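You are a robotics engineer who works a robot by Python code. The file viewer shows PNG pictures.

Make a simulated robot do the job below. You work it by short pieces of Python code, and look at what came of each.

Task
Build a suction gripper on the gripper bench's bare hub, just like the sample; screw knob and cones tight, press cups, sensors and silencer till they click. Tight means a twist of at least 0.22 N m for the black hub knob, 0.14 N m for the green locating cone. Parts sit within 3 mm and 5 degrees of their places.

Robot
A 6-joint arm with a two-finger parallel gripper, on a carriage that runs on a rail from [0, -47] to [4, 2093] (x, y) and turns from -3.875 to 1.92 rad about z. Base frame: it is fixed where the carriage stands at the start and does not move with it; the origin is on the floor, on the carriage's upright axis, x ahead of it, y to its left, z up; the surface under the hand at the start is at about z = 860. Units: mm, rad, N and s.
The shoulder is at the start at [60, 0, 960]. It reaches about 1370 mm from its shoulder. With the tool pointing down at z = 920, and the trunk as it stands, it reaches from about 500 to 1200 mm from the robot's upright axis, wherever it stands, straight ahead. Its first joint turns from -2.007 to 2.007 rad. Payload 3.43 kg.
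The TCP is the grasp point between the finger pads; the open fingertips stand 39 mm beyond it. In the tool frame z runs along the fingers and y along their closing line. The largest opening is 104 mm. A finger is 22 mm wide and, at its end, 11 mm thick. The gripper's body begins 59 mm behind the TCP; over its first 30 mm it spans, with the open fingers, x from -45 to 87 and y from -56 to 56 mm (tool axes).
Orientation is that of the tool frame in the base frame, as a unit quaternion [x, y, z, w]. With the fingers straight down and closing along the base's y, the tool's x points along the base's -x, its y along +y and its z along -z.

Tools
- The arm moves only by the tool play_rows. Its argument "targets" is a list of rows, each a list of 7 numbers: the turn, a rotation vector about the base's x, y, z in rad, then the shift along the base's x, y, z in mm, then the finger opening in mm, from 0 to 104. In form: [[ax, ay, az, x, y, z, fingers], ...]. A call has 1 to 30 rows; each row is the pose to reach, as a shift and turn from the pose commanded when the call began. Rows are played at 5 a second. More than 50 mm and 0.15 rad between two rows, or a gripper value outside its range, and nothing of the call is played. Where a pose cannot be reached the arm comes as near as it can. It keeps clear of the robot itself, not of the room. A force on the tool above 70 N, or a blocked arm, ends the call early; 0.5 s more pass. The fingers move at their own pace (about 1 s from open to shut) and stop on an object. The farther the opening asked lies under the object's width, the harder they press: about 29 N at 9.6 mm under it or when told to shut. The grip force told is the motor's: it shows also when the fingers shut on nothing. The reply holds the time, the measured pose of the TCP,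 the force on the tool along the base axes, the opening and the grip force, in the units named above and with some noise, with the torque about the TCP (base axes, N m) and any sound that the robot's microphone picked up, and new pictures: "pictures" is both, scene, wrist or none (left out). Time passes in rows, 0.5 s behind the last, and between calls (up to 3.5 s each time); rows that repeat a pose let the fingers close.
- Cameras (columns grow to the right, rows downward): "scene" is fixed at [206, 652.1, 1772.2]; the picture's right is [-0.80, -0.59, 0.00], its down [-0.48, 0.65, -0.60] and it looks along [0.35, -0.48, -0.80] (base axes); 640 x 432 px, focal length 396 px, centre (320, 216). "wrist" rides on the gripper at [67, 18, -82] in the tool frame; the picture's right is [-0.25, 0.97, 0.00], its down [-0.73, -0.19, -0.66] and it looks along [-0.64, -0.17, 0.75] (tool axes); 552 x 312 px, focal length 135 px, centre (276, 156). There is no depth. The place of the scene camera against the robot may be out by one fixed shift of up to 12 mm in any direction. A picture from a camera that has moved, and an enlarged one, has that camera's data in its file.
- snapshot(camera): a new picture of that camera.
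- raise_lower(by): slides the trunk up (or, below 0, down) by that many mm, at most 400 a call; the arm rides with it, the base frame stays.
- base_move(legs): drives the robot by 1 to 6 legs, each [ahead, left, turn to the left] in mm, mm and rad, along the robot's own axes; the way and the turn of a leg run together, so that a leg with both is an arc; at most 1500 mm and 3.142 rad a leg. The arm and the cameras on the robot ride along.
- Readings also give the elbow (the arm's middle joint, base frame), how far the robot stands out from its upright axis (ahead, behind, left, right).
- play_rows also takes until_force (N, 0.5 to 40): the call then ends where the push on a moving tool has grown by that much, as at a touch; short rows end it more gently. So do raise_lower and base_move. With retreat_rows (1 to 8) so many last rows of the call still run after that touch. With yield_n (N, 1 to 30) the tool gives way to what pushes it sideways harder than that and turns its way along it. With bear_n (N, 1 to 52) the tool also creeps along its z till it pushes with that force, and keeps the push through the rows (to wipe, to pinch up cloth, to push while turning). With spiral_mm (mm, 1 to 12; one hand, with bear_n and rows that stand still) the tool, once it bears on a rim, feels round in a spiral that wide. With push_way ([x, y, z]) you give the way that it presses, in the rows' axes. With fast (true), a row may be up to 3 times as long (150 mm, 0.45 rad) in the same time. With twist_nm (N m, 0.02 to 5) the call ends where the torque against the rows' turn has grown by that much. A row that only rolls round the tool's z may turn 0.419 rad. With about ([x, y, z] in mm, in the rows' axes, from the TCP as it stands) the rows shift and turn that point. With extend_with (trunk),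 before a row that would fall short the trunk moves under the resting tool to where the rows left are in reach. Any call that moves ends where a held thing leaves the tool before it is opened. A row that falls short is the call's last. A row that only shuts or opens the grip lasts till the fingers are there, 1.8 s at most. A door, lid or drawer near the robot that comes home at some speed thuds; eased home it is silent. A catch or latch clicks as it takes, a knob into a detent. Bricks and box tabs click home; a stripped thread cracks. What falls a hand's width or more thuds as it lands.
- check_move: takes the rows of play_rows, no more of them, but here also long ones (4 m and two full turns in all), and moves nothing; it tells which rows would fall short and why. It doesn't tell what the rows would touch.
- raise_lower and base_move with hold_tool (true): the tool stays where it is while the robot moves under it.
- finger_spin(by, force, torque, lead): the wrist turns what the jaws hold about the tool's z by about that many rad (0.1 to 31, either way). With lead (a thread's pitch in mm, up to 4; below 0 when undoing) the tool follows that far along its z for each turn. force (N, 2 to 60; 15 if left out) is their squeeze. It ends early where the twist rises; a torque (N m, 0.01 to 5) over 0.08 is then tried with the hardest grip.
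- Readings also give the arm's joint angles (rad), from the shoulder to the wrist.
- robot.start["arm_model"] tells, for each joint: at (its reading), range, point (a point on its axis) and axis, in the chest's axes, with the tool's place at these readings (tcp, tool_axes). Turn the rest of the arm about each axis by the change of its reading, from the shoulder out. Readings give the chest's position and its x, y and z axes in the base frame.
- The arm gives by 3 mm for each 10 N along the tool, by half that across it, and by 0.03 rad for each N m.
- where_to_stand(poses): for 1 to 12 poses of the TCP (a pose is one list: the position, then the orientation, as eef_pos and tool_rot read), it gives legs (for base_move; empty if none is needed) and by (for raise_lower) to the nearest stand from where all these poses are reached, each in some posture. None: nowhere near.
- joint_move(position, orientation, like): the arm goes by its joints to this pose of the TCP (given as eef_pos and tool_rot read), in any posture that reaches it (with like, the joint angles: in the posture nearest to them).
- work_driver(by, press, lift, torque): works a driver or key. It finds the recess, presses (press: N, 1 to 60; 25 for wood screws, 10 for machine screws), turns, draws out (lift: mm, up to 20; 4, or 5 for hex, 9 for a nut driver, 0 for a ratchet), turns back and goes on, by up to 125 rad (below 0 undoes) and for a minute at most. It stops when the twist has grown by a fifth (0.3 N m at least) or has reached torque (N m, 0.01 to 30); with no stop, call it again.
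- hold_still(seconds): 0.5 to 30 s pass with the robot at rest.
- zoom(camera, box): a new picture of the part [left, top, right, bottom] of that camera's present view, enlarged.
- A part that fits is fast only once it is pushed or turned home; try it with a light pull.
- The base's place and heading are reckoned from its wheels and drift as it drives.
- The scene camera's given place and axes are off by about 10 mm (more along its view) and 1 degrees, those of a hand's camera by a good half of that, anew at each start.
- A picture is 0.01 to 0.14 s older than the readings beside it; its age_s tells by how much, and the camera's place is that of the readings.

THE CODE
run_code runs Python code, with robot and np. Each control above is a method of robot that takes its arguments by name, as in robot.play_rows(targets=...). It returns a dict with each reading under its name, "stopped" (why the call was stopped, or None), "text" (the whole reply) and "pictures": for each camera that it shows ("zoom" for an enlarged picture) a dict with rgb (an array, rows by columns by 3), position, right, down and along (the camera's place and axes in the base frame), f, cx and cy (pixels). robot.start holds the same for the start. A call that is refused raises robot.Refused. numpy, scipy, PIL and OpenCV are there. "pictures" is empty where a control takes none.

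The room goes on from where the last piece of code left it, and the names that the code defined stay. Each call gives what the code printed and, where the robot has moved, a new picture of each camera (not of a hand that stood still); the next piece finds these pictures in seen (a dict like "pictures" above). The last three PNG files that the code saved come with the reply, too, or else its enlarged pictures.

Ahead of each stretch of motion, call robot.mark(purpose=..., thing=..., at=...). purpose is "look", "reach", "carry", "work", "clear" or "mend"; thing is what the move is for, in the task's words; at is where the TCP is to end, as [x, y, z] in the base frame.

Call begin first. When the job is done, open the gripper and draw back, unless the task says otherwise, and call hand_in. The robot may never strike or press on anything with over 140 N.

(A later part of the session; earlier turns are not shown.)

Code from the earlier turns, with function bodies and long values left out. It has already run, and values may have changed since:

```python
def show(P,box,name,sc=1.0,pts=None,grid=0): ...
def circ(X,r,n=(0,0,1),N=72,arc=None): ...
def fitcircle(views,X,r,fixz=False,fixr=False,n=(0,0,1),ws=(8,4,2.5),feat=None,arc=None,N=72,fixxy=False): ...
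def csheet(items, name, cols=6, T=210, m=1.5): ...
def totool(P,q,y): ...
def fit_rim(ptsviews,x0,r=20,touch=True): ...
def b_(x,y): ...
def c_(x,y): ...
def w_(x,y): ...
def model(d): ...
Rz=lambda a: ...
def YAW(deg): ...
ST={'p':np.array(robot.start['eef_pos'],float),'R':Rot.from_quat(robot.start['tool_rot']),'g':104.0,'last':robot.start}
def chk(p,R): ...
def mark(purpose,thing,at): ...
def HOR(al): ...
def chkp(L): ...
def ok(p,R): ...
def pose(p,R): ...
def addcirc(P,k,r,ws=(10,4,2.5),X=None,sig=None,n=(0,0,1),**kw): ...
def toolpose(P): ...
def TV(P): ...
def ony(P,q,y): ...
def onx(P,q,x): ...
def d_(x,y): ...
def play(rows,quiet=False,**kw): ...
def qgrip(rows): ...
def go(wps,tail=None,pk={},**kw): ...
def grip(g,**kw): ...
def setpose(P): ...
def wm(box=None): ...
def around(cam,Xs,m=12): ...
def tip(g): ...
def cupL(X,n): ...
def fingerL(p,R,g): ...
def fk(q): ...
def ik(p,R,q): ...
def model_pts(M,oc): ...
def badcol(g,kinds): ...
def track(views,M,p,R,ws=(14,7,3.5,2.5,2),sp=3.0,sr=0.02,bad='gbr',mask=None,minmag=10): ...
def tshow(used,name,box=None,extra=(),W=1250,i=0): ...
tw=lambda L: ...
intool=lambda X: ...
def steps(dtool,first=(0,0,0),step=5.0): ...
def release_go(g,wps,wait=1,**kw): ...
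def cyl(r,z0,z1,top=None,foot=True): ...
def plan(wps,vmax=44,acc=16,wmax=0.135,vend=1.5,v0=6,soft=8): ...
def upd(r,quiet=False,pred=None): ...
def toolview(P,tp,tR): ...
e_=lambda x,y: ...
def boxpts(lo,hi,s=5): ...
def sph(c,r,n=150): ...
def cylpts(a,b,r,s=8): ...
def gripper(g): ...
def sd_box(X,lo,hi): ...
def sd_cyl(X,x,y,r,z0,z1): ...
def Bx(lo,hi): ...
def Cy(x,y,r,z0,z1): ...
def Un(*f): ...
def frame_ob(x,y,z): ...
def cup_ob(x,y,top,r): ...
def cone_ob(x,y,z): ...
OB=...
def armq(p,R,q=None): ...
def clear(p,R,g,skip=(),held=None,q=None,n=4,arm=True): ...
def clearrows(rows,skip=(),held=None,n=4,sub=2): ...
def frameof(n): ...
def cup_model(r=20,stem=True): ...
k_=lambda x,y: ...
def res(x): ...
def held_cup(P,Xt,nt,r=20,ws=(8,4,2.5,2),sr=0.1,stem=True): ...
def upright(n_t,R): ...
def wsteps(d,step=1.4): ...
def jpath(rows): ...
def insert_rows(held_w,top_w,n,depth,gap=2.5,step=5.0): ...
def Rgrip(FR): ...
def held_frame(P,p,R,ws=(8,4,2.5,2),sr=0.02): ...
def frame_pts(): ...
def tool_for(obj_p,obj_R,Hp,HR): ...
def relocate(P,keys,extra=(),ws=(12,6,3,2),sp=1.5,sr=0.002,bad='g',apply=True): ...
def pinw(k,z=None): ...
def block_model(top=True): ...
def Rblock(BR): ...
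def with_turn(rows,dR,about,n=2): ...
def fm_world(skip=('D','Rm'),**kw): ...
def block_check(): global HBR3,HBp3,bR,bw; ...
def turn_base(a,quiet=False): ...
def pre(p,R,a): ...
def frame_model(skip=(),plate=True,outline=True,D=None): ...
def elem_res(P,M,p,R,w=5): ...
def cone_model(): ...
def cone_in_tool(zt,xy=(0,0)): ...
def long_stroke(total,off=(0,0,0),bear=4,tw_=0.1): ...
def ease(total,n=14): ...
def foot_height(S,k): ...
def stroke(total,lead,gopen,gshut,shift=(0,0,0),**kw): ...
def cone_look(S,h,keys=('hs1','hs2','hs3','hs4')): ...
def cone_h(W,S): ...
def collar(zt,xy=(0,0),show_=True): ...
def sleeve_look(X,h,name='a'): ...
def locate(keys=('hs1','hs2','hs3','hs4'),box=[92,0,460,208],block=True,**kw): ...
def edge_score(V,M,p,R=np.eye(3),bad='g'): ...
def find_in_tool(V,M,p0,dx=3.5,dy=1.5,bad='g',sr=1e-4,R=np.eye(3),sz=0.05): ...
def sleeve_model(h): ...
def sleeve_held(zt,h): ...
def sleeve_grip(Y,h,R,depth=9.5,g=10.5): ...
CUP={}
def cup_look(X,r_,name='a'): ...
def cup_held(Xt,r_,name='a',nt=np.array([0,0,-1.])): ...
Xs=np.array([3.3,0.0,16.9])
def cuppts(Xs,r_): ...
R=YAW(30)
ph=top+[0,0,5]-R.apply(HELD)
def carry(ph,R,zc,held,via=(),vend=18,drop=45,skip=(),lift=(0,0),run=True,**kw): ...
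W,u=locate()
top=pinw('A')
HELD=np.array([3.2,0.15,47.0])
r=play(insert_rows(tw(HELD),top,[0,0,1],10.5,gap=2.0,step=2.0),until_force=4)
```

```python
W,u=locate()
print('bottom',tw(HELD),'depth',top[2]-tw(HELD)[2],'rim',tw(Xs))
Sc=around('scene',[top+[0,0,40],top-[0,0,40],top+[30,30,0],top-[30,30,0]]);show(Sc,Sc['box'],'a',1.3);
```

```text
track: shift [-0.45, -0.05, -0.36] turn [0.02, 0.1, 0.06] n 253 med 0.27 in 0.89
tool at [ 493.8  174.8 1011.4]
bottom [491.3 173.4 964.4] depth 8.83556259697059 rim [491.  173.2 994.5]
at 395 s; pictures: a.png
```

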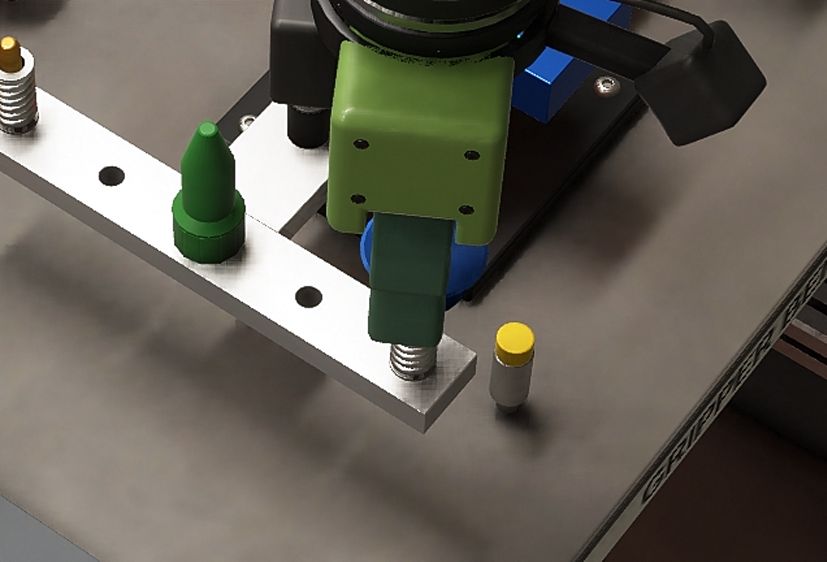

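```python
mark('work','blue cup',ST['p']-[0,0,2])
g=float(ST['g'])
r=play([[0,0,0,0,0,-1.0*i,g] for i in range(1,8)],until_force=14)
print(r['text'])
p_,q_,n_=cup_held(Xs,19.9,'b')
```

```text
t 396.4 p [ 493.6  174.6 1005.1] rot [-0.05, -0.33, 29.78] inn [-0.6 -0.5  2.5] d12 [-0.8 -0.3  0.4] F [-2.4, -1.8, 9.0] T [-0.03, 0.03, 0.05] gap 39.8 gf 7.5 | stopped: None
    heard: snap
time_s: 396.4
eef_pos: [492.8, 174.1, 1007.1]
tool_rot: [-0.257, 0.966, 0.0, 0.0]
contact_force: [-2.4, -1.8, 9.0]
torque: [-0.03, 0.03, 0.05]
finger_gap: 39.8
grasp_force: 7.5
joint angles: [0.202, 0.258, 0.0, 2.431, 0.002, 0.45, -0.204]
elbow: [262.1, 99.6, 1617.8]
joints allow a turn about the tool's z of: [3.142, -2.793]
trunk travel left (down, up): [-575.0, 415.0]
robot x, y, heading: [-4.1, -0.1, 0.521]
stands out: [1275.0, 260.0, 2081.0, 307.0]
chest position: [1.0, 0.5, 959.9]
chest axes: [[0.8678, 0.497, 0.0001], [-0.497, 0.8678, 0.0], [-0.0001, -0.0001, 1.0]]
heard: snap
rim (flat, r fixed) [2.39, -0.58, 17.73] 0.16
track: shift [-1.03, -0.05, 0.07] turn [1.82, -9.23, -0.04] n 49 med 0.7 in 0.82
rim [1.36, -0.63, 17.8] n [0.16, 0.032, -0.987]
at 396 s; pictures: scene, wrist, b.png
```

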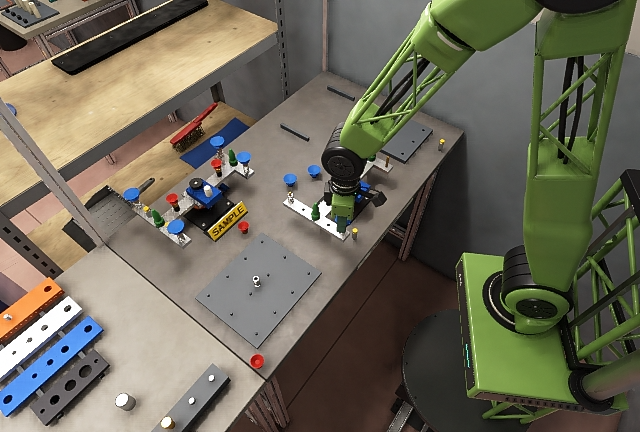

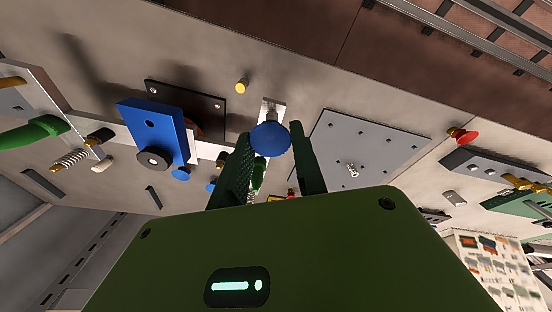

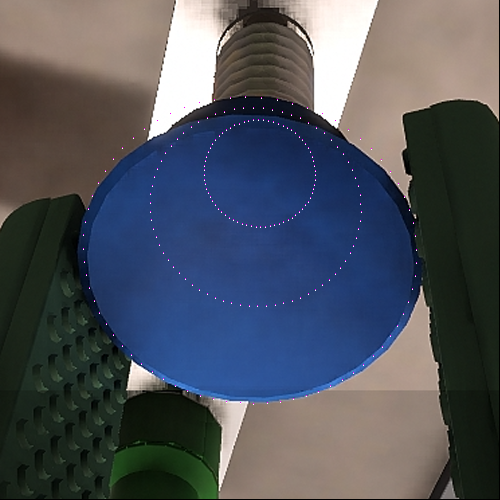

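```python
r=play([[0,0,0,0,0,z,g] for z in (1.5,3,4.2,4.2,4.2)])
p_,q_,n_=cup_held(np.array([3,0,16.]),19.9,'b')
```

```text
t 397.5 p [ 493.5  174.5 1008.6] rot [-0.01, -0.27, 29.81] inn [-0.4 -0.5 -2.3] d12 [-0.8 -0.2  0.3] F [-0.9, 3.3, -6.1] T [0.0, -0.02, 0.03] gap 39.8 gf 6.7 | stopped: None
    mean force: [-2.01, 2.82, -5.83]
rim (flat, r fixed) [2.09, -0.21, 15.07] 0.27
track: shift [0.2, 0.14, -1.13] turn [0.23, -1.27, -0.0] n 51 med 0.35 in 0.92
rim [2.29, -0.07, 13.94] n [0.022, 0.004, -1.0]
at 398 s; pictures: scene, wrist, b.png
```

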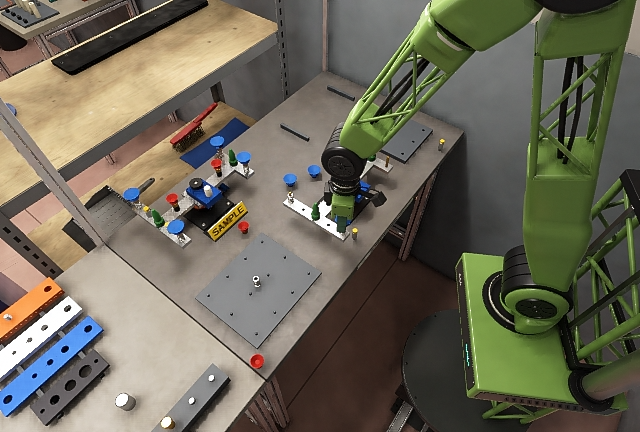

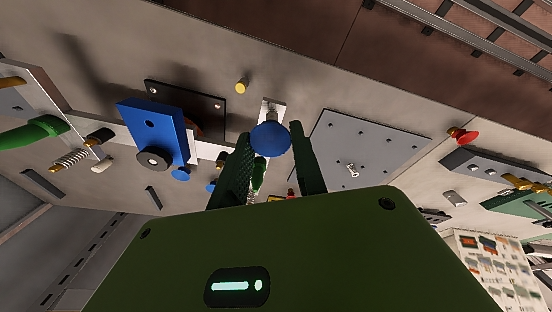

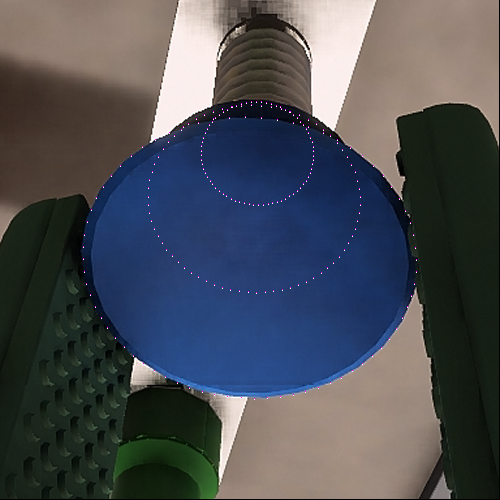

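```python
mark('clear','blue cup',ST['p']+[0,0,40]); r=grip(52)
a=pinw('A'); OB['cupOnA']=cup_ob(a[0],a[1],994,20)
W,u=locate()
Y,rr=cup_look(np.r_[a[:2],993.8],20,'b')
Y3,rr3,e=fitcircle([around('wrist',circ(Y,25))],Y,19.92,fixr=True,ws=(4,2.5));print('rim with r fixed',Y3)
X=CUP['red2'];TA=0.10
ph,R=pre(X+[0,0,42],YAW(35),TA);p=ST['p']
rows=qgrip(plan([dict(p=[p[0],p[1],1050],b=15),dict(p=[ph[0]-2,ph[1]-30,985],R=R,g=44,b=60),dict(p=ph,v=25)]))
c=clearrows(rows,n=6);t=robot.check_move(targets=rows)['text'][:200];print(len(rows),c,t)
```

```text
t 398.9 p [ 493.4  174.4 1008.2] rot [0.02, -0.25, 29.82] inn [-0.4 -0.3 -1.5] d12 [-0.8 -0.2  0.3] F [0.0, -0.6, 0.4] T [0.01, 0.02, 0.02] gap 51.8 gf 0.1 | stopped: None
    mean force: [0.06, 0.49, -0.17]
track: shift [0.08, -0.59, 2.18] turn [0.06, 0.15, 0.03] n 271 med 0.26 in 0.91
tool at [ 493.3  175.  1006. ]
found [490.3 173.5 993.8] r 19.72 e 0.13 in tool [ 3.4  0.2 12.2]
rim with r fixed [491.  173.6 992.8]
13 [(5.9, 'cupOnA', 'fingers', 1), (23.9, 'frame', 'fingers', 1), (24.1, 'red2', 'fingers', 13), (27.3, 'sprA', 'fingers', 1), (36.4, 'tray', 'fingers', 13), (44.1, 'table', 'fingers', 13)] every row is in reach
at 399 s; pictures: scene, wrist, b.png
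```

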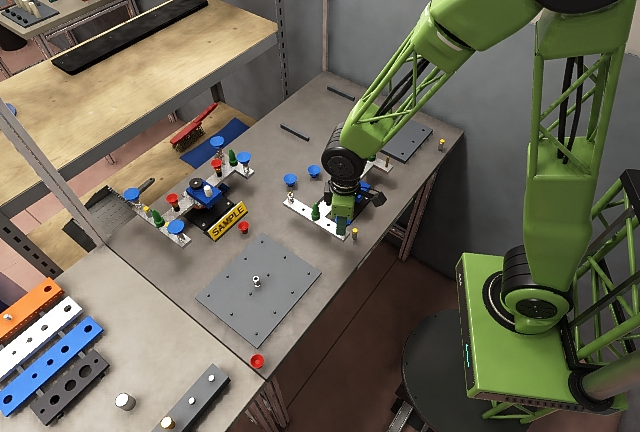

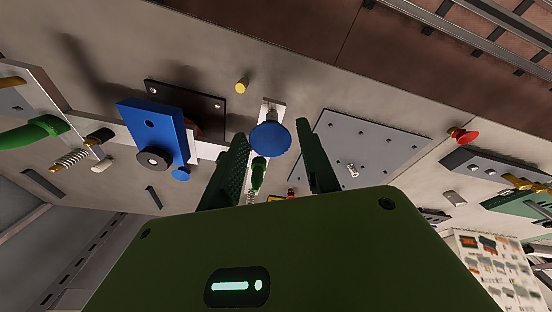

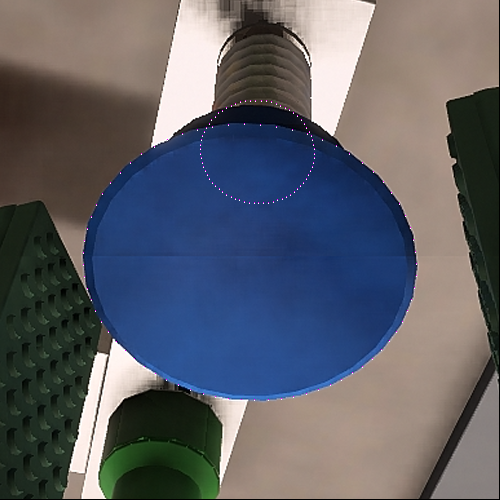

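```python
mark('reach','red cup',X+[0,0,16.5]); r=play(rows); r=turn_base(TA)
Y,rr=cup_look(X,15)
```

```text
t 401.8 p [513.4 486.5 933.6] rot [0.0, 0.11, 29.27] inn [ 0.1 -0.1  2.7] d12 [-0.1  0.8 -1. ] F [-0.4, 0.0, 0.5] T [0.0, -0.03, 0.02] gap 44.1 gf 0.1 | stopped: None
t 402.8 p [464.  533.8 934.8] rot [-0.06, 0.45, 34.81] inn None d12 [-0.2  1.1 -0.9] F [0.6, -0.2, 0.0] T [-0.02, 0.03, 0.01] gap 44.1 gf 0.0 | stopped: None
    base [-4.1, -0.1, 0.521] -> [-2.1, 0.7, 0.625] [0.9, 0.6, 959.9] [0.8161, 0.578, 0.0]
found [461.6 535.2 889.5] r 14.97 e 0.19 in tool [ 0.8  2.5 45.4]
at 403 s; pictures: scene, wrist, a.png
```

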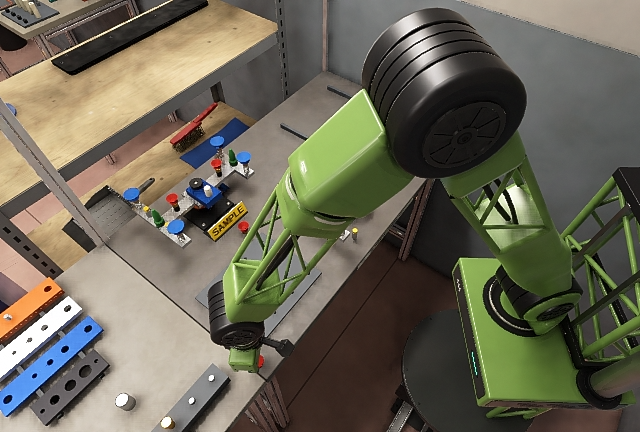

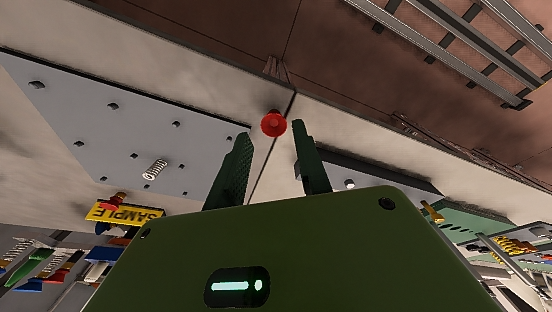

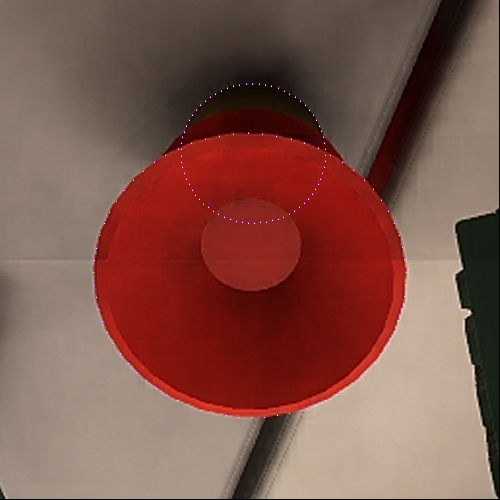

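```python
R=YAW(35)
r=go([dict(p=Y+[0,0,30],R=R,b=4,v=12),dict(p=Y+[0,0,16.5],g=39,v=10)])
Y,rr=cup_look(Y,15)
Y3,rr3,e=fitcircle([around('wrist',circ(Y,20))],Y,14.95,fixr=True,ws=(4,2.5));print('r fixed',intool(Y3))
```

```text
t 404.2 p [461.8 536.  906. ] rot [0.02, 0.04, 34.93] inn [0.3 1.  0.1] d12 [ 0.9 -1.2 -0.7] F [0.2, -0.3, 0.4] T [0.0, -0.03, 0.01] gap 39.0 gf 0.1 | stopped: None
found [462.1 536.  889.5] r 15.03 e 0.12 in tool [-0.3 -0.2 16.5]
r fixed [ 0.1 -0.1 16. ]
at 404 s; pictures: scene, wrist, a.png
```

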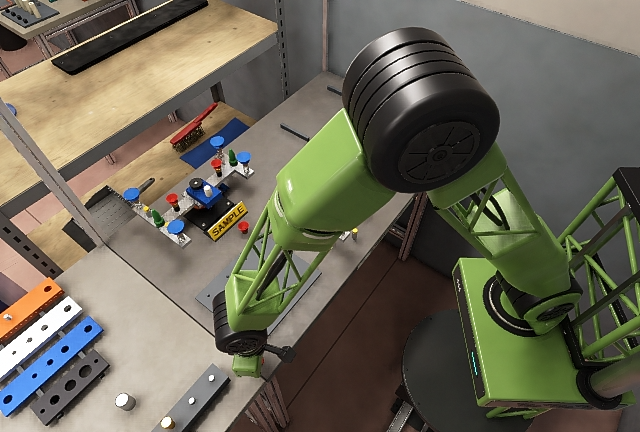

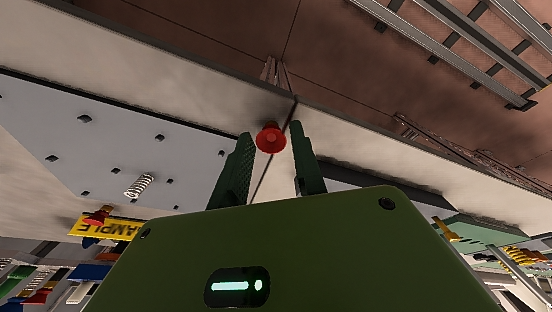

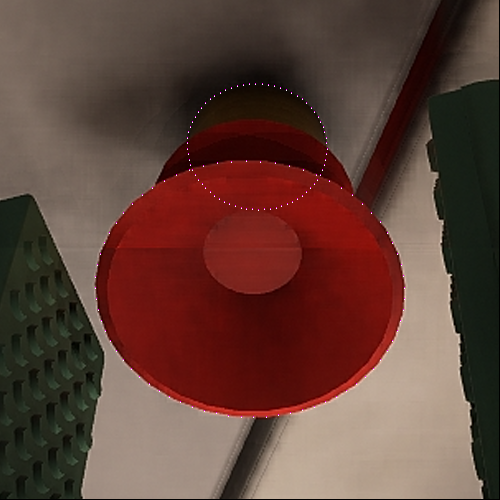

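```python
r=grip(27)
p_,q_,n_=cup_held(np.array([0,0,16.2]),14.95)
```

```text
t 404.8 p [461.8 536.1 906.1] rot [0.04, 0.07, 34.89] inn [0.1 0.3 0.1] d12 [ 0.9 -1.2 -0.8] F [0.4, 0.3, 0.1] T [-0.01, -0.01, -0.01] gap 30.0 gf 6.1 | stopped: None
    mean force: [-0.12, 0.07, 0.22]
rim (flat, r fixed) [0.08, 0.02, 15.96] 0.08
track: shift [0.11, -0.0, -0.14] turn [0.23, -0.71, -0.0] n 49 med 0.17 in 1.0
rim [0.19, 0.02, 15.82] n [0.012, 0.004, -1.0]
at 405 s; pictures: scene, wrist, a.png
```

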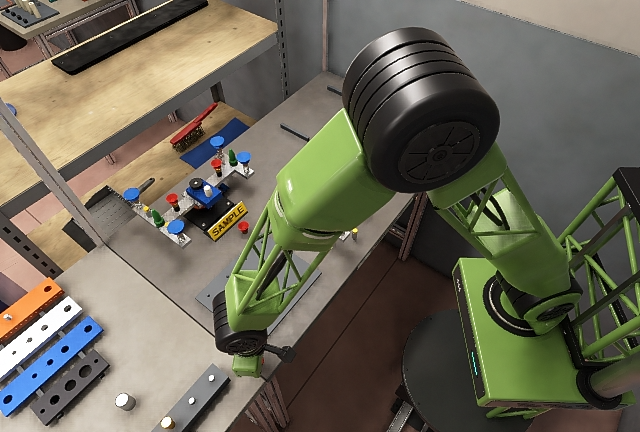

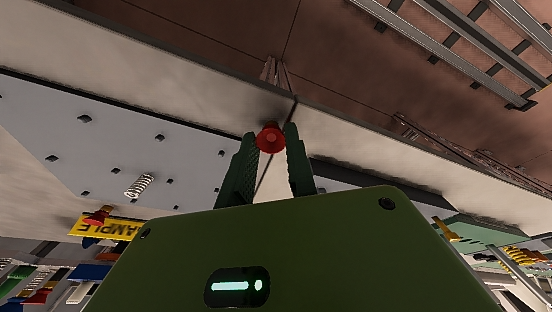

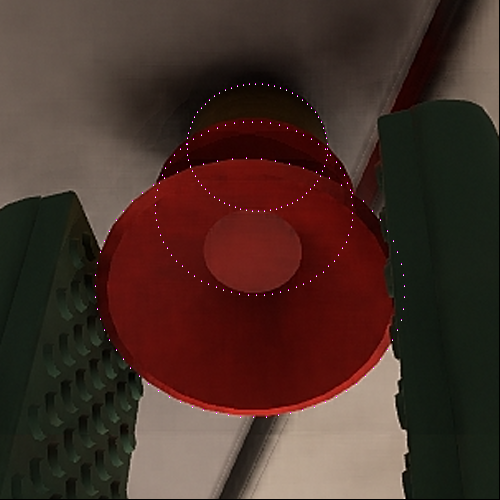

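```python
del OB['red2']
Xs=np.array([0.1,0.0,15.9]);HELD=Xs+[0,0,30]
top=pinw('Rp'); R=YAW(15); ph=top+[0,0,5]-R.apply(HELD); TA=-0.35
pp,Rp_=pre(np.r_[ph[:2],1058],R,TA);p=ST['p']
rows=qgrip(plan([dict(p=[p[0],p[1],985],b=50),dict(p=pp,R=Rp_)]))
c=clearrows(rows,held=cuppts(Xs,15),n=5);t=robot.check_move(targets=rows)['text'][:200];print(len(rows),c,t)
assert c[0][0]>2 and 'every row' in t
mark('carry','red cup',ph-[0,0,15]); r=play(rows); r=turn_base(TA)
W,u=locate()
print('pin top in tool',intool(top))
p_,q_,n_=cup_held(Xs,14.95,'b')
```

```text
11 [(7.2, 'table', 'held', 1), (22.3, 'tray', 'fingers', 1), (95.4, 'cupOnA', 'fingers', 11), (119.1, 'frame', 'fingers', 11), (121.5, 'sprA', 'fingers', 11)] every row is in reach
t 407.3 p [ 501.8  306.4 1057.9] rot [-0.01, -0.06, 35.12] inn [ 0.  -0.2 -0.2] d12 [ 0.4  0.9 -2.9] F [0.2, -1.0, -0.2] T [0.0, 0.0, -0.02] gap 30.0 gf 6.4 | stopped: None
t 408.9 p [ 577.3  117.  1057.7] rot [-0.0, -0.12, 15.19] inn None d12 [ 0.8  0.9 -0.6] F [-0.2, 0.7, -0.5] T [0.0, -0.01, -0.03] gap 30.0 gf 6.3 | stopped: None
    base [-2.1, 0.7, 0.625] -> [2.2, 0.1, 0.274] [1.0, 0.6, 959.9] [0.9644, 0.2643, 0.0]
track: shift [0.52, 0.6, 1.01] turn [0.13, 0.07, 0.06] n 479 med 0.27 in 0.86
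tool at [ 576.8  116.4 1056.7]
pin top in tool [ 1.2  0.2 93.5]
rim (flat, r fixed) [0.07, 0.01, 15.93] 0.17
track: shift [0.14, 0.01, -0.16] turn [0.17, -0.62, -0.0] n 46 med 0.18 in 1.0
rim [0.2, 0.02, 15.77] n [0.011, 0.003, -1.0]
at 409 s; pictures: scene, wrist, b.png
```

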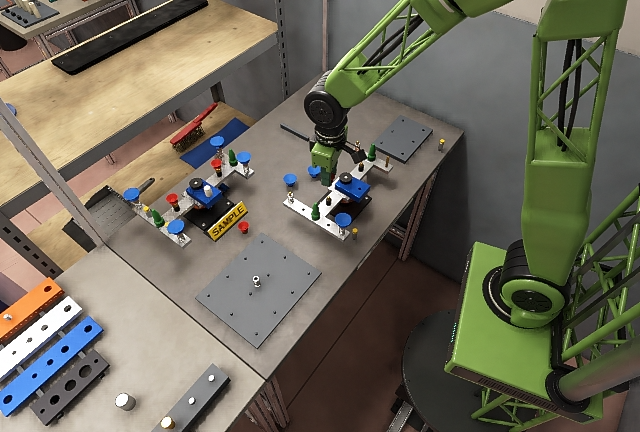

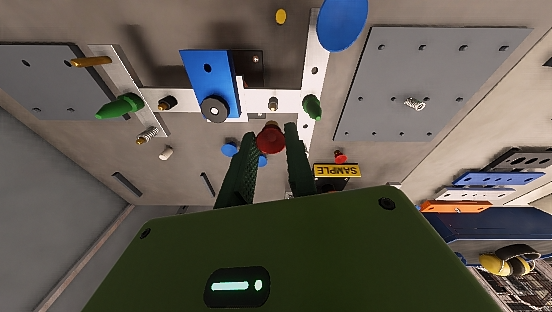

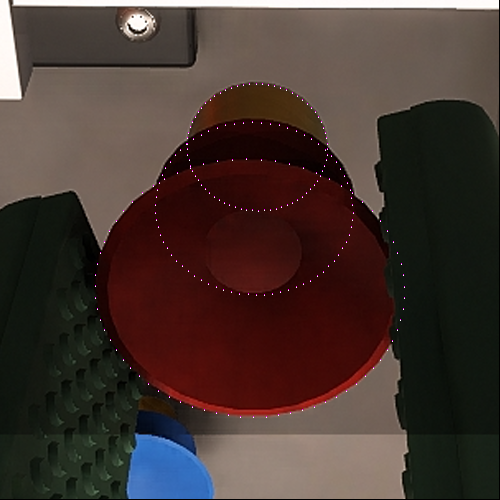

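```python
ph=top+[0,0,4]-R.apply(HELD)
print(clear(ph-[0,0,16],R,44)[0])
r=go([dict(p=ph+[0,0,14],R=R,b=4),dict(p=ph,v=12)])
W,u=locate()
print('pin top in tool',intool(top),'HELD',HELD)
csheet([('',W,[circ(top-[0,0,30],7.7),circ(top-[0,0,10.3],7.7),circ(top-[0,0,3],3.9),circ(tw(HELD),8),circ(tw(Xs),15)])],'a',cols=1,T=700,m=1.3)
```

```text
[(11.9, 'coneP', 'fingers'), (18.6, 'frame', 'fingers'), (20.3, 'block', 'fingers'), (21.6, 'spaP', 'fingers')]
t 409.9 p [ 576.2  116.  1013. ] rot [-0.04, -0.06, 15.07] inn [ 0.3 -0.1 -0.1] d12 [ 0.  -0.2 -0.7] F [0.7, -0.5, -0.5] T [-0.01, -0.01, 0.02] gap 30.0 gf 6.1 | stopped: None
track: shift [0.11, -0.49, 0.38] turn [0.17, 0.13, -0.04] n 354 med 0.46 in 0.86
tool at [ 576.1  116.5 1012.6]
pin top in tool [ 0.5 -0.1 49.4] HELD [ 0.1  0.  45.9]
at 410 s; pictures: scene, wrist, a.png
```

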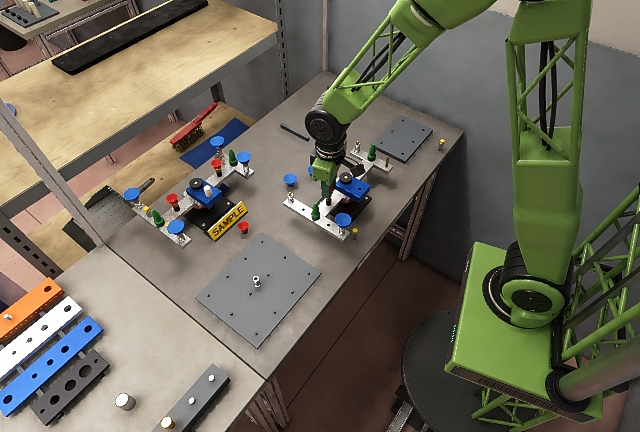

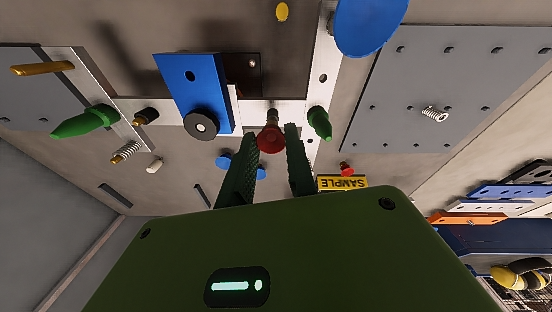

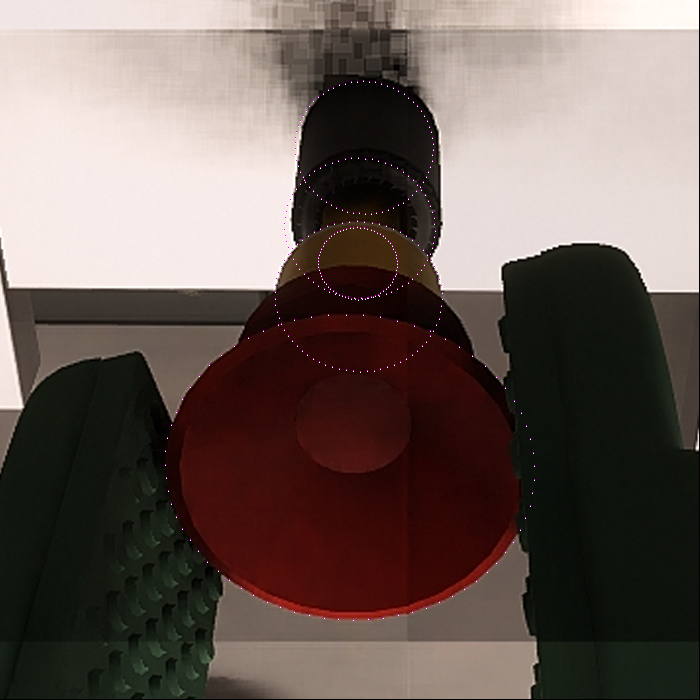

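```python
def cup_press(top,HELD,what):
    g=float(ST['g'])
    r=play(insert_rows(tw(HELD),top,[0,0,1],7.5,gap=2.0,step=2.0),until_force=4)
    d=top[2]-tw(HELD)[2];print('depth',round(d,1))
    if r['stopped'] is not None and d<6: print('stopped early');return False
    mark('work',what,ST['p']-[0,0,10-d])
    n=int(np.ceil((15.3-d)/1.2))
    r=play([[0,0,0,0,0,-(15.3-d)*i/n,g] for i in range(1,n+1)],until_force=14)
    return r
r=cup_press(top,HELD,'red cup')
if r and 'snap' in r['text']:
    r=play([[0,0,0,0,0,z,float(ST['g'])] for z in (1.5,3,4,4,4)])
p_,q_,n_=cup_held(np.array([0,0,14.5]),14.95,'b')
```

```text
t 411.5 p [ 575.6  116.4 1002.2] rot [-0.18, -0.16, 15.16] inn [-0.5  0.4  1.7] d12 [-0.2  0.5 -0.1] F [0.0, 0.4, -0.9] T [0.0, 0.0, 0.0] gap 30.0 gf 6.9 | stopped: None
depth 6.9
t 413.4 p [575.5 116.2 995. ] rot [-0.15, -0.16, 15.19] inn [-0.3 -0.5  2.8] d12 [-0.4 -0.6  0.1] F [-0.1, -0.2, 7.6] T [0.01, 0.02, -0.01] gap 30.0 gf 7.0 | stopped: None
    heard: snap
t 414.5 p [575.4 116.1 998.2] rot [-0.13, -0.15, 15.21] inn [-0.2 -0.3 -2. ] d12 [-0.3 -0.5  0.2] F [0.3, -0.7, -4.9] T [0.0, -0.04, 0.01] gap 30.0 gf 6.5 | stopped: None
    mean force: [0.36, 0.43, -4.61]
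rim (flat, r fixed) [-1.77, -0.63, 16.25] 0.29
track: shift [0.08, 0.09, -0.65] turn [0.05, -3.05, 0.01] n 48 med 0.4 in 0.9
rim [-1.69, -0.54, 15.61] n [0.053, 0.001, -0.999]
at 415 s; pictures: scene, wrist, b.png
```

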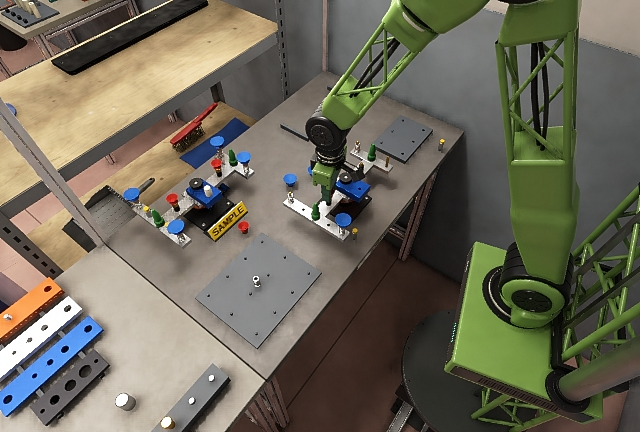

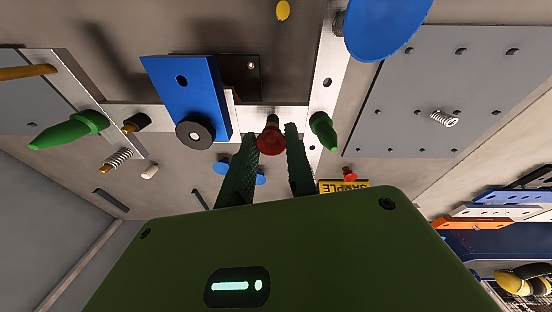

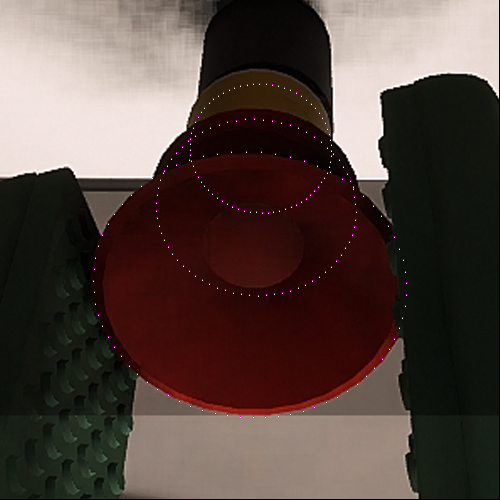

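```python
mark('clear','red cup',ST['p']+[0,0,40]); r=grip(40)
a=pinw('Rp'); OB['cupOnRp']=cup_ob(a[0],a[1],984,15)
W,u=locate()
Y3,rr3,e=fitcircle([around('wrist',circ(np.r_[a[:2],983.2],20))],np.r_[a[:2],983.2],14.95,fixr=True,ws=(10,4,2.5));print('rim with r fixed',Y3,a)
X=np.array([596.2,390.6,897]); R=YAW(20); p=ST['p']
ph=X+[0,0,45]
rows=qgrip(plan([dict(p=[p[0],p[1],1042],b=16),dict(p=[p[0]+8,p[1]+110,1042],g=31,b=50),dict(p=[ph[0],ph[1]-8,990],R=R,b=35),dict(p=ph,v=22)]))
c=clearrows(rows,n=6);t=robot.check_move(targets=rows)['text'][:200];print(len(rows),c,t)
assert c[0][0]>3.5 and 'every row' in t
mark('reach','spring',X+[0,0,9.5]); r=play(rows)
Y,rr=sleeve_look(X,29.6)
```

```text
t 415.5 p [575.3 116.1 998. ] rot [-0.11, -0.15, 15.23] inn [-0.2  0.2 -0.7] d12 [-0.6  0.1  0.9] F [0.2, -1.0, -0.7] T [-0.01, 0.01, 0.03] gap 40.1 gf 0.1 | stopped: None
    mean force: [0.15, 0.13, -0.22]
track: shift [0.12, -0.17, 1.44] turn [0.13, 0.22, 0.14] n 301 med 0.49 in 0.87
tool at [575.2 116.3 996.6]
rim with r fixed [575.7 116.3 983. ] [575.9 116.1 963.2]
12 [(4.8, 'cupOnRp', 'fingers', 1), (14.6, 'coneP', 'fingers', 1), (20.3, 'frame', 'fingers', 1), (20.6, 'spr3', 'fingers', 12), (26.1, 'spaP', 'fingers', 1), (26.7, 'knob', 'fingers', 1)] every row is in reach
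t 418.4 p [596.7 391.4 943.3] rot [0.07, 0.19, 19.99] inn [0.6 1.  1.7] d12 [-1.3  1.2  0.3] F [0.5, 0.2, 0.6] T [-0.02, 0.03, 0.0] gap 31.4 gf 0.0 | stopped: None
found [596.  390.6 897. ] r 7.62 e 0.02 in tool [ 0.8 -0.6 46.3]
at 418 s; pictures: scene, wrist, a.png
```

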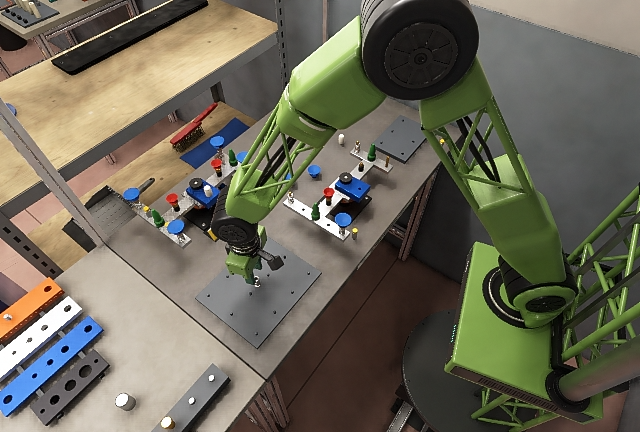

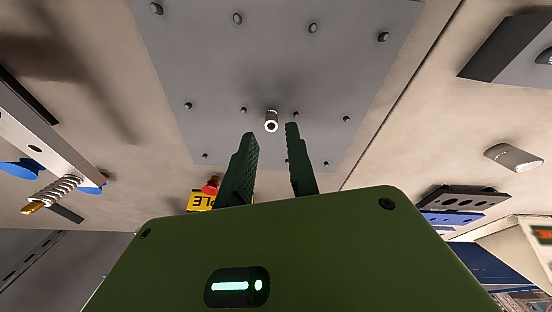

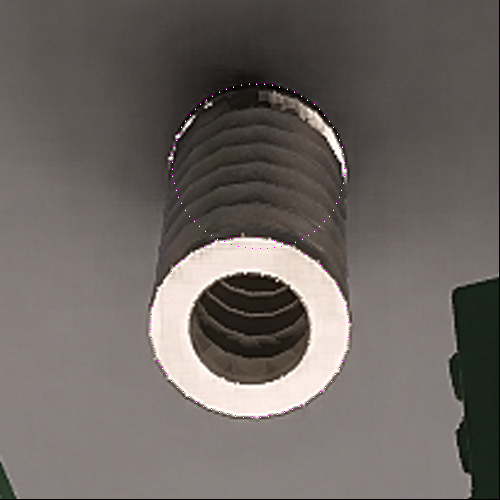

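```python
Xs,it=sleeve_grip(Y,29.6,R); csheet([it],'a',cols=1,T=500,m=1.6)
HELD=Xs+[0,0,29.6]
```

```text
t 419.6 p [595.7 389.8 906.5] rot [0.11, 0.06, 20.01] inn [-0.4 -1.  -0. ] d12 [0.2 0.8 0. ] F [0.6, 0.5, 0.4] T [-0.03, -0.03, 0.03] gap 31.4 gf 0.0 | stopped: None
t 420.4 p [595.6 389.7 906.5] rot [0.19, 0.1, 20.01] inn [-0.2 -0.3  0. ] d12 [ 0.2  0.9 -0.1] F [-0.8, 0.2, -0.9] T [0.0, -0.02, 0.03] gap 15.3 gf 13.3 | stopped: None
    mean force: [-0.08, 0.01, 0.09]
track: shift [-0.06, -0.05, 0.0] turn [0.0, -0.0, -0.0] n 48 med 0.65 in 0.81
held top [-0.56, -0.05, 9.11]
at 420 s; pictures: scene, wrist, a.png
```

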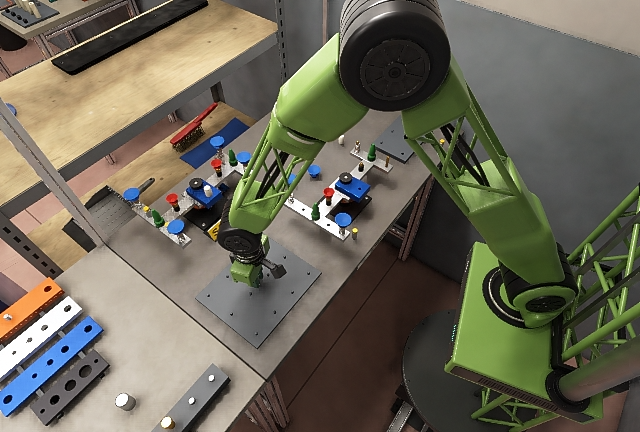

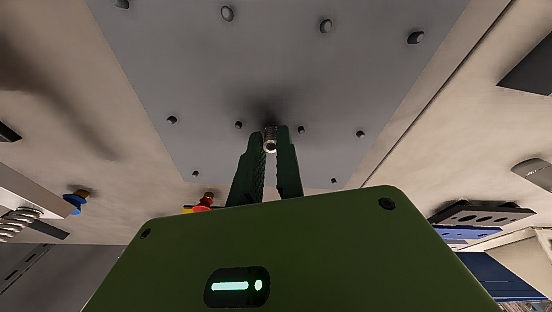

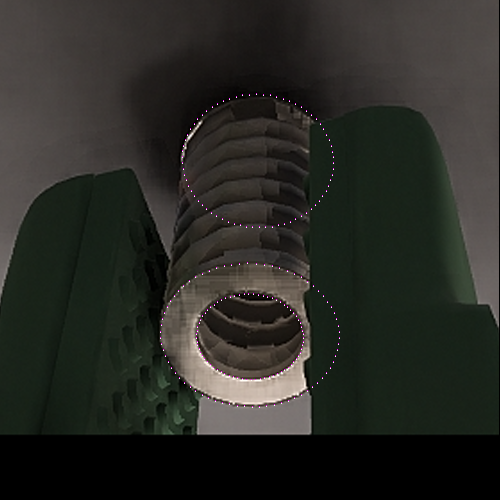

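```python
del OB['spr3']
top=pinw('C'); R=YAW(0); ph=top+[0,0,8]-R.apply(HELD); TA=-0.21
pp,Rp_=pre(ph,R,TA);p=ST['p'];held=cylpts(Xs,HELD,7.7)
rows=qgrip(plan([dict(p=[p[0],p[1],975],b=40),dict(p=[552,235,1052],b=70),dict(p=[pp[0]+4,pp[1]+70,1052],R=Rp_,b=40),dict(p=pp)]))
c=clearrows(rows,held=held,n=6);t=robot.check_move(targets=rows)['text'][:200];print(len(rows),c,t)
print([clear(*pre(ph,R,TA*f),15,held=held,arm=False)[0][0] for f in (1,.75,.5,.25,0)])
assert c[0][0]>2 and 'every row' in t
mark('carry','spring',ph-[0,0,47]); r=play(rows); r=turn_base(TA)
W,u=locate()
print('pin top in tool',intool(top),'HELD',HELD)
V=TV(wm([230,104,322,156]));p_,_,_=find_in_tool(V,sleeve_model(29.6),Xs);print(p_)
csheet([('',W,[circ(top-[0,0,40],3.9),circ(top-[0,0,3],3.9),circ(tw(HELD),7.68)])],'a',cols=1,T=600,m=2)
```

```text
15 [(6.9, 'tray', 'held', 1), (14.6, 'table', 'held', 1), (23.7, 'knob', 'held', 13), (25.8, 'block', 'held', 15), (28.6, 'coneP', 'held', 8), (32.0, 'cupOnRp', 'held', 10)] every row is in reach
[(25.7, 'knob', 'held'), (30.8, 'block', 'held'), (37.7, 'frame', 'held'), (18.1, 'frame', 'held'), (8.0, 'frame', 'held')]
t 423.9 p [ 531.4   14.6 1020.5] rot [0.05, 0.06, 12.1] inn [0.3 0.3 0.7] d12 [-0.4 -0.5 -1.1] F [0.2, -1.1, -0.2] T [-0.03, 0.02, 0.0] gap 15.3 gf 13.4 | stopped: None
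t 425.1 p [ 522.6  -97.4 1021.3] rot [0.13, 0.26, 0.09] inn None d12 [ 1.7 -0.5  0.1] F [1.0, -0.3, -0.1] T [-0.02, 0.03, -0.01] gap 15.3 gf 13.9 | stopped: None
    base [2.2, 0.1, 0.274] -> [2.8, 3.7, 0.059] [1.0, 0.6, 959.9] [0.9984, 0.0572, 0.0]
track: shift [0.46, -0.78, 0.79] turn [0.02, -0.14, 0.15] n 329 med 0.49 in 0.84
tool at [ 522.2  -96.6 1020.5]
pin top in tool [-0.9 -0.1 47.3] HELD [-0.6 -0.1 38.7]
track: shift [0.04, -0.1, -0.0] turn [0.0, 0.0, 0.0] n 51 med 0.27 in 0.92
[-0.5  0.1  9.1]
at 425 s; pictures: scene, wrist, a.png
```

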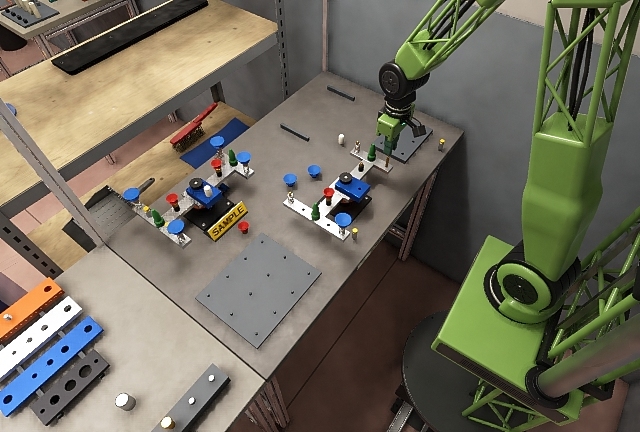

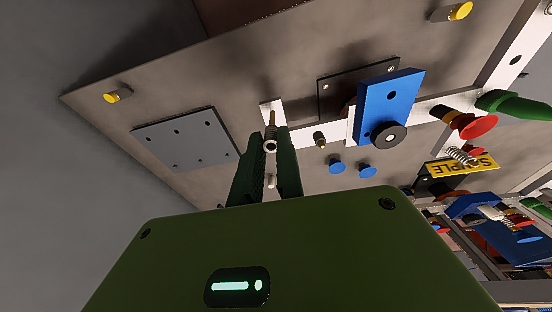

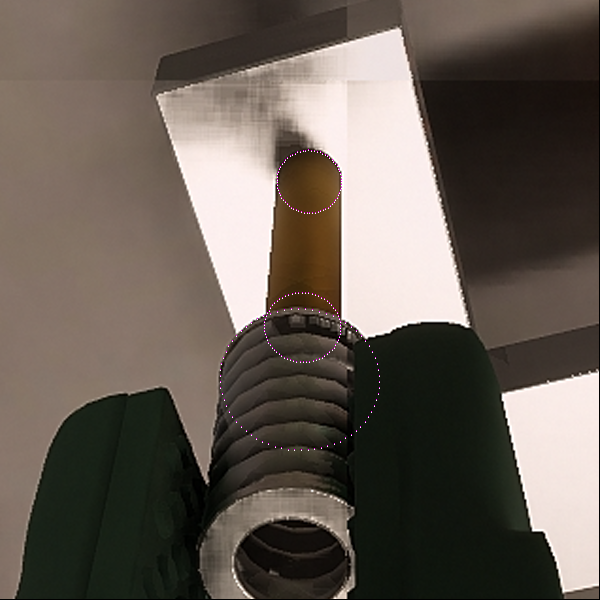

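```python
r=play(insert_rows(tw(HELD),top,[0,0,1],39),until_force=7)
print('bottom z',tw(HELD))
if r['stopped'] is None or tw(HELD)[2]<935.5:
    mark('clear','spring',ST['p']); r=grip(31)
W=wm([230,90,322,194]);show(W,[230*6,90*6,322*6,194*6],'a');
items=[]
for k,X,r_ in [('cupA',[709.6,7.5,889.5],20),('cupB',[744.9,79.1,889.5],20),('red1',[736.6,289.3,889.5],15)]:
    X=np.array(X);Sc=around('scene',circ(X,r_+5))
    Y,rr,e=fitcircle([Sc],X,r_,fixz=True,ws=(14,8,4,2.5));print(k,'scene',Y,rr,e)
    CUP[k]=Y;items+=[(k,Sc,[circ(Y,rr),circ(Y-[0,0,30],8)])]
csheet(items,'b',cols=3,T=300)
```

```text
t 427.7 p [522.  -96.6 972.3] rot [0.13, 0.36, -0.01] inn [-0.6  0.1 -0.8] d12 [-1.6 -1.1 -0.2] F [0.7, -0.6, 0.4] T [0.0, 0.02, 0.0] gap 15.3 gf 13.3 | stopped: None
bottom z [522.3 -96.5 933.6]
t 428.2 p [521.9 -96.6 972.3] rot [0.14, 0.34, 0.03] inn [-0.2  0.  -0.1] d12 [-1.5 -1.1 -0.3] F [0.1, 0.9, 0.4] T [0.02, 0.0, -0.02] gap 30.5 gf 0.0 | stopped: None
    mean force: [0.14, 0.3, -0.04]
cupA scene [709.2   7.5 889.5] 19.90285633766662 0.017986227189924195
cupB scene [744.7  79.2 889.5] 19.909141556521885 0.11244862429884599
red1 scene [736.4 289.2 889.5] 14.909260104553079 0.20522891548751376
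at 428 s; pictures: scene, wrist, a.png, b.png
```

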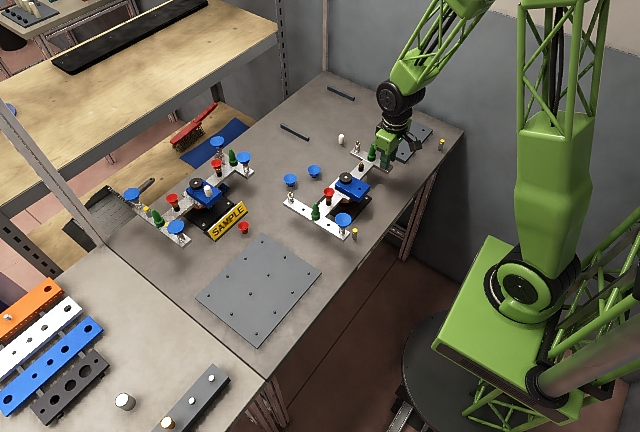

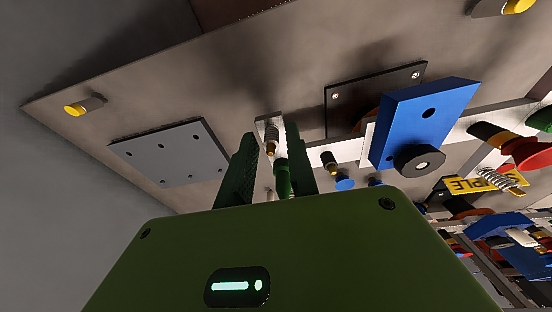

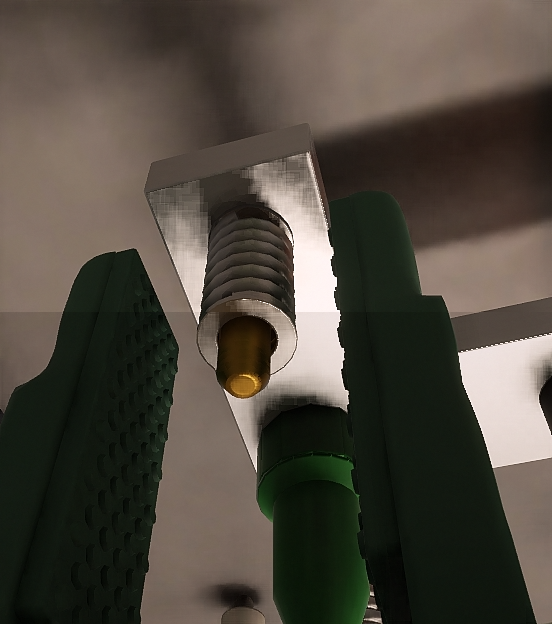

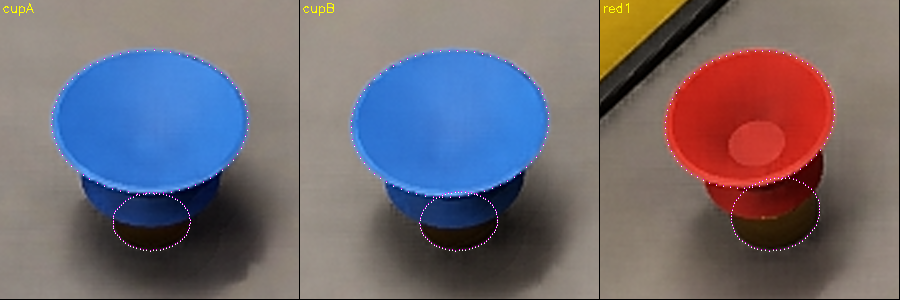

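```python
SKIP=('D','Rm','A','B','Rp','C'); a=pinw('C'); OB['sprC']=Cy(a[0],a[1],7.7,933,963)
X=CUP['cupA']; R=YAW(0); p=ST['p']
ph=X+[0,0,42]
rows=qgrip(plan([dict(p=[p[0],p[1],1035],b=22),dict(p=[ph[0]-5,ph[1]-3,1020],R=R,g=54,b=55),dict(p=ph,v=24)]))
c=clearrows(rows,skip=('sprC',),n=6);t=robot.check_move(targets=rows)['text'][:200];print(len(rows),c,t)
print(clear(X+[0,0,17],R,54)[0])
assert c[0][0]>5 and 'every row' in t
mark('reach','blue cup',X+[0,0,17.5]); r=play(rows)
Y,rr=cup_look(X,20)
```

```text
12 [(10.9, 'coneM', 'fingers', 4), (11.4, 'frame', 'fingers', 1), (13.8, 'cupA', 'fingers', 12), (23.9, 'cupB', 'fingers', 12), (42.4, 'table', 'fingers', 12), (48.2, 'knob', 'fingers', 5)] every row is in reach
[(7.0, 'cupA', 'fingers'), (17.4, 'table', 'fingers'), (18.6, 'cupB', 'fingers'), (32.0, 'knob', 'cam')]
t 430.9 p [711.1   7.3 930.3] rot [0.04, -0.03, 0.02] inn [ 2.4 -0.2 -1.6] d12 [-1.3 -1.1  0.5] F [-0.5, 0.0, 0.4] T [0.0, 0.01, 0.02] gap 54.1 gf 0.1 | stopped: None
found [709.4   7.9 889.5] r 19.99 e 0.09 in tool [ 1.8  0.6 40.8]
at 431 s; pictures: scene, wrist, a.png
```

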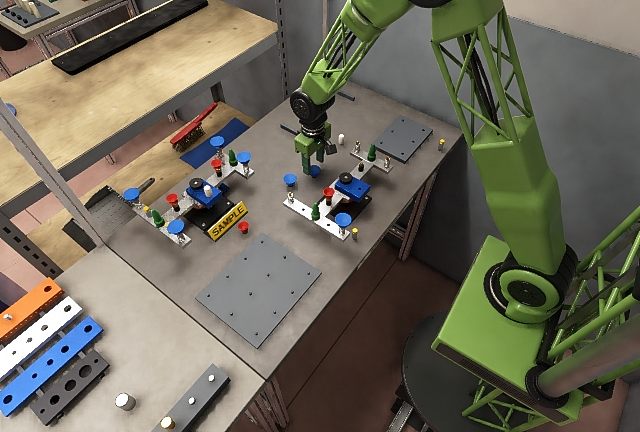

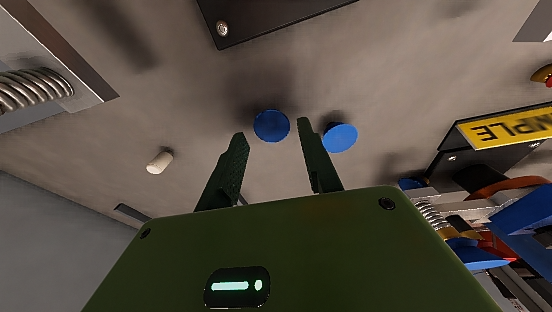

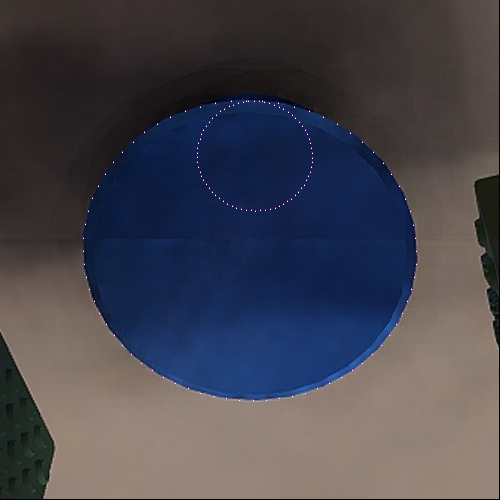

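```python
def cup_take(Y,r_,R,zt,gpre,g):
    r=go([dict(p=Y+[0,0,30],R=R,b=4,v=12),dict(p=Y+[0,0,zt],g=gpre,v=10)])
    Y3,rr3,e=fitcircle([around('wrist',circ(Y,r_+5))],Y,r_,fixz=True,ws=(20,10,4,2.5))
    Y3,rr3,e=fitcircle([around('wrist',circ(Y,r_+5))],Y3,r_-0.07,fixr=True,ws=(4,2.5));Xt=intool(Y3);print('rim in tool',Xt,e)
    if abs(Xt[1])>1.0 or abs(Xt[0])>4 or abs(Xt[2]-zt)>2.5: print('not centred');return None
    r=grip(g)
    return cup_held(Xt*[1,0,1],r_-0.07)
res=cup_take(Y,20,R,17.5,48,37)
```

```text
t 432.2 p [708.3   7.  908.4] rot [0.01, -0.02, 0.01] inn [-1.6 -1.4  2.1] d12 [ 0.3  0.9 -0.6] F [-0.5, -0.2, -0.5] T [-0.01, 0.0, -0.02] gap 48.1 gf 0.1 | stopped: None
rim in tool [-1.7  0.1 19.2] 0.13205890177073187
t 432.8 p [708.1   6.8 908.6] rot [0.02, -0.04, 0.01] inn [-0.5 -0.4  0.6] d12 [ 0.4  0.9 -0.6] F [0.1, -0.7, 0.4] T [0.0, -0.01, -0.03] gap 39.5 gf 5.5 | stopped: None
    mean force: [0.21, 0.38, 0.4]
rim (flat, r fixed) [-1.63, -0.07, 19.14] 0.17
track: shift [0.18, 0.06, -0.26] turn [0.0, -0.33, 0.0] n 49 med 0.17 in 1.0
rim [-1.46, -0.02, 18.88] n [0.006, 0.0, -1.0]
at 433 s; pictures: scene, wrist, a.png
```

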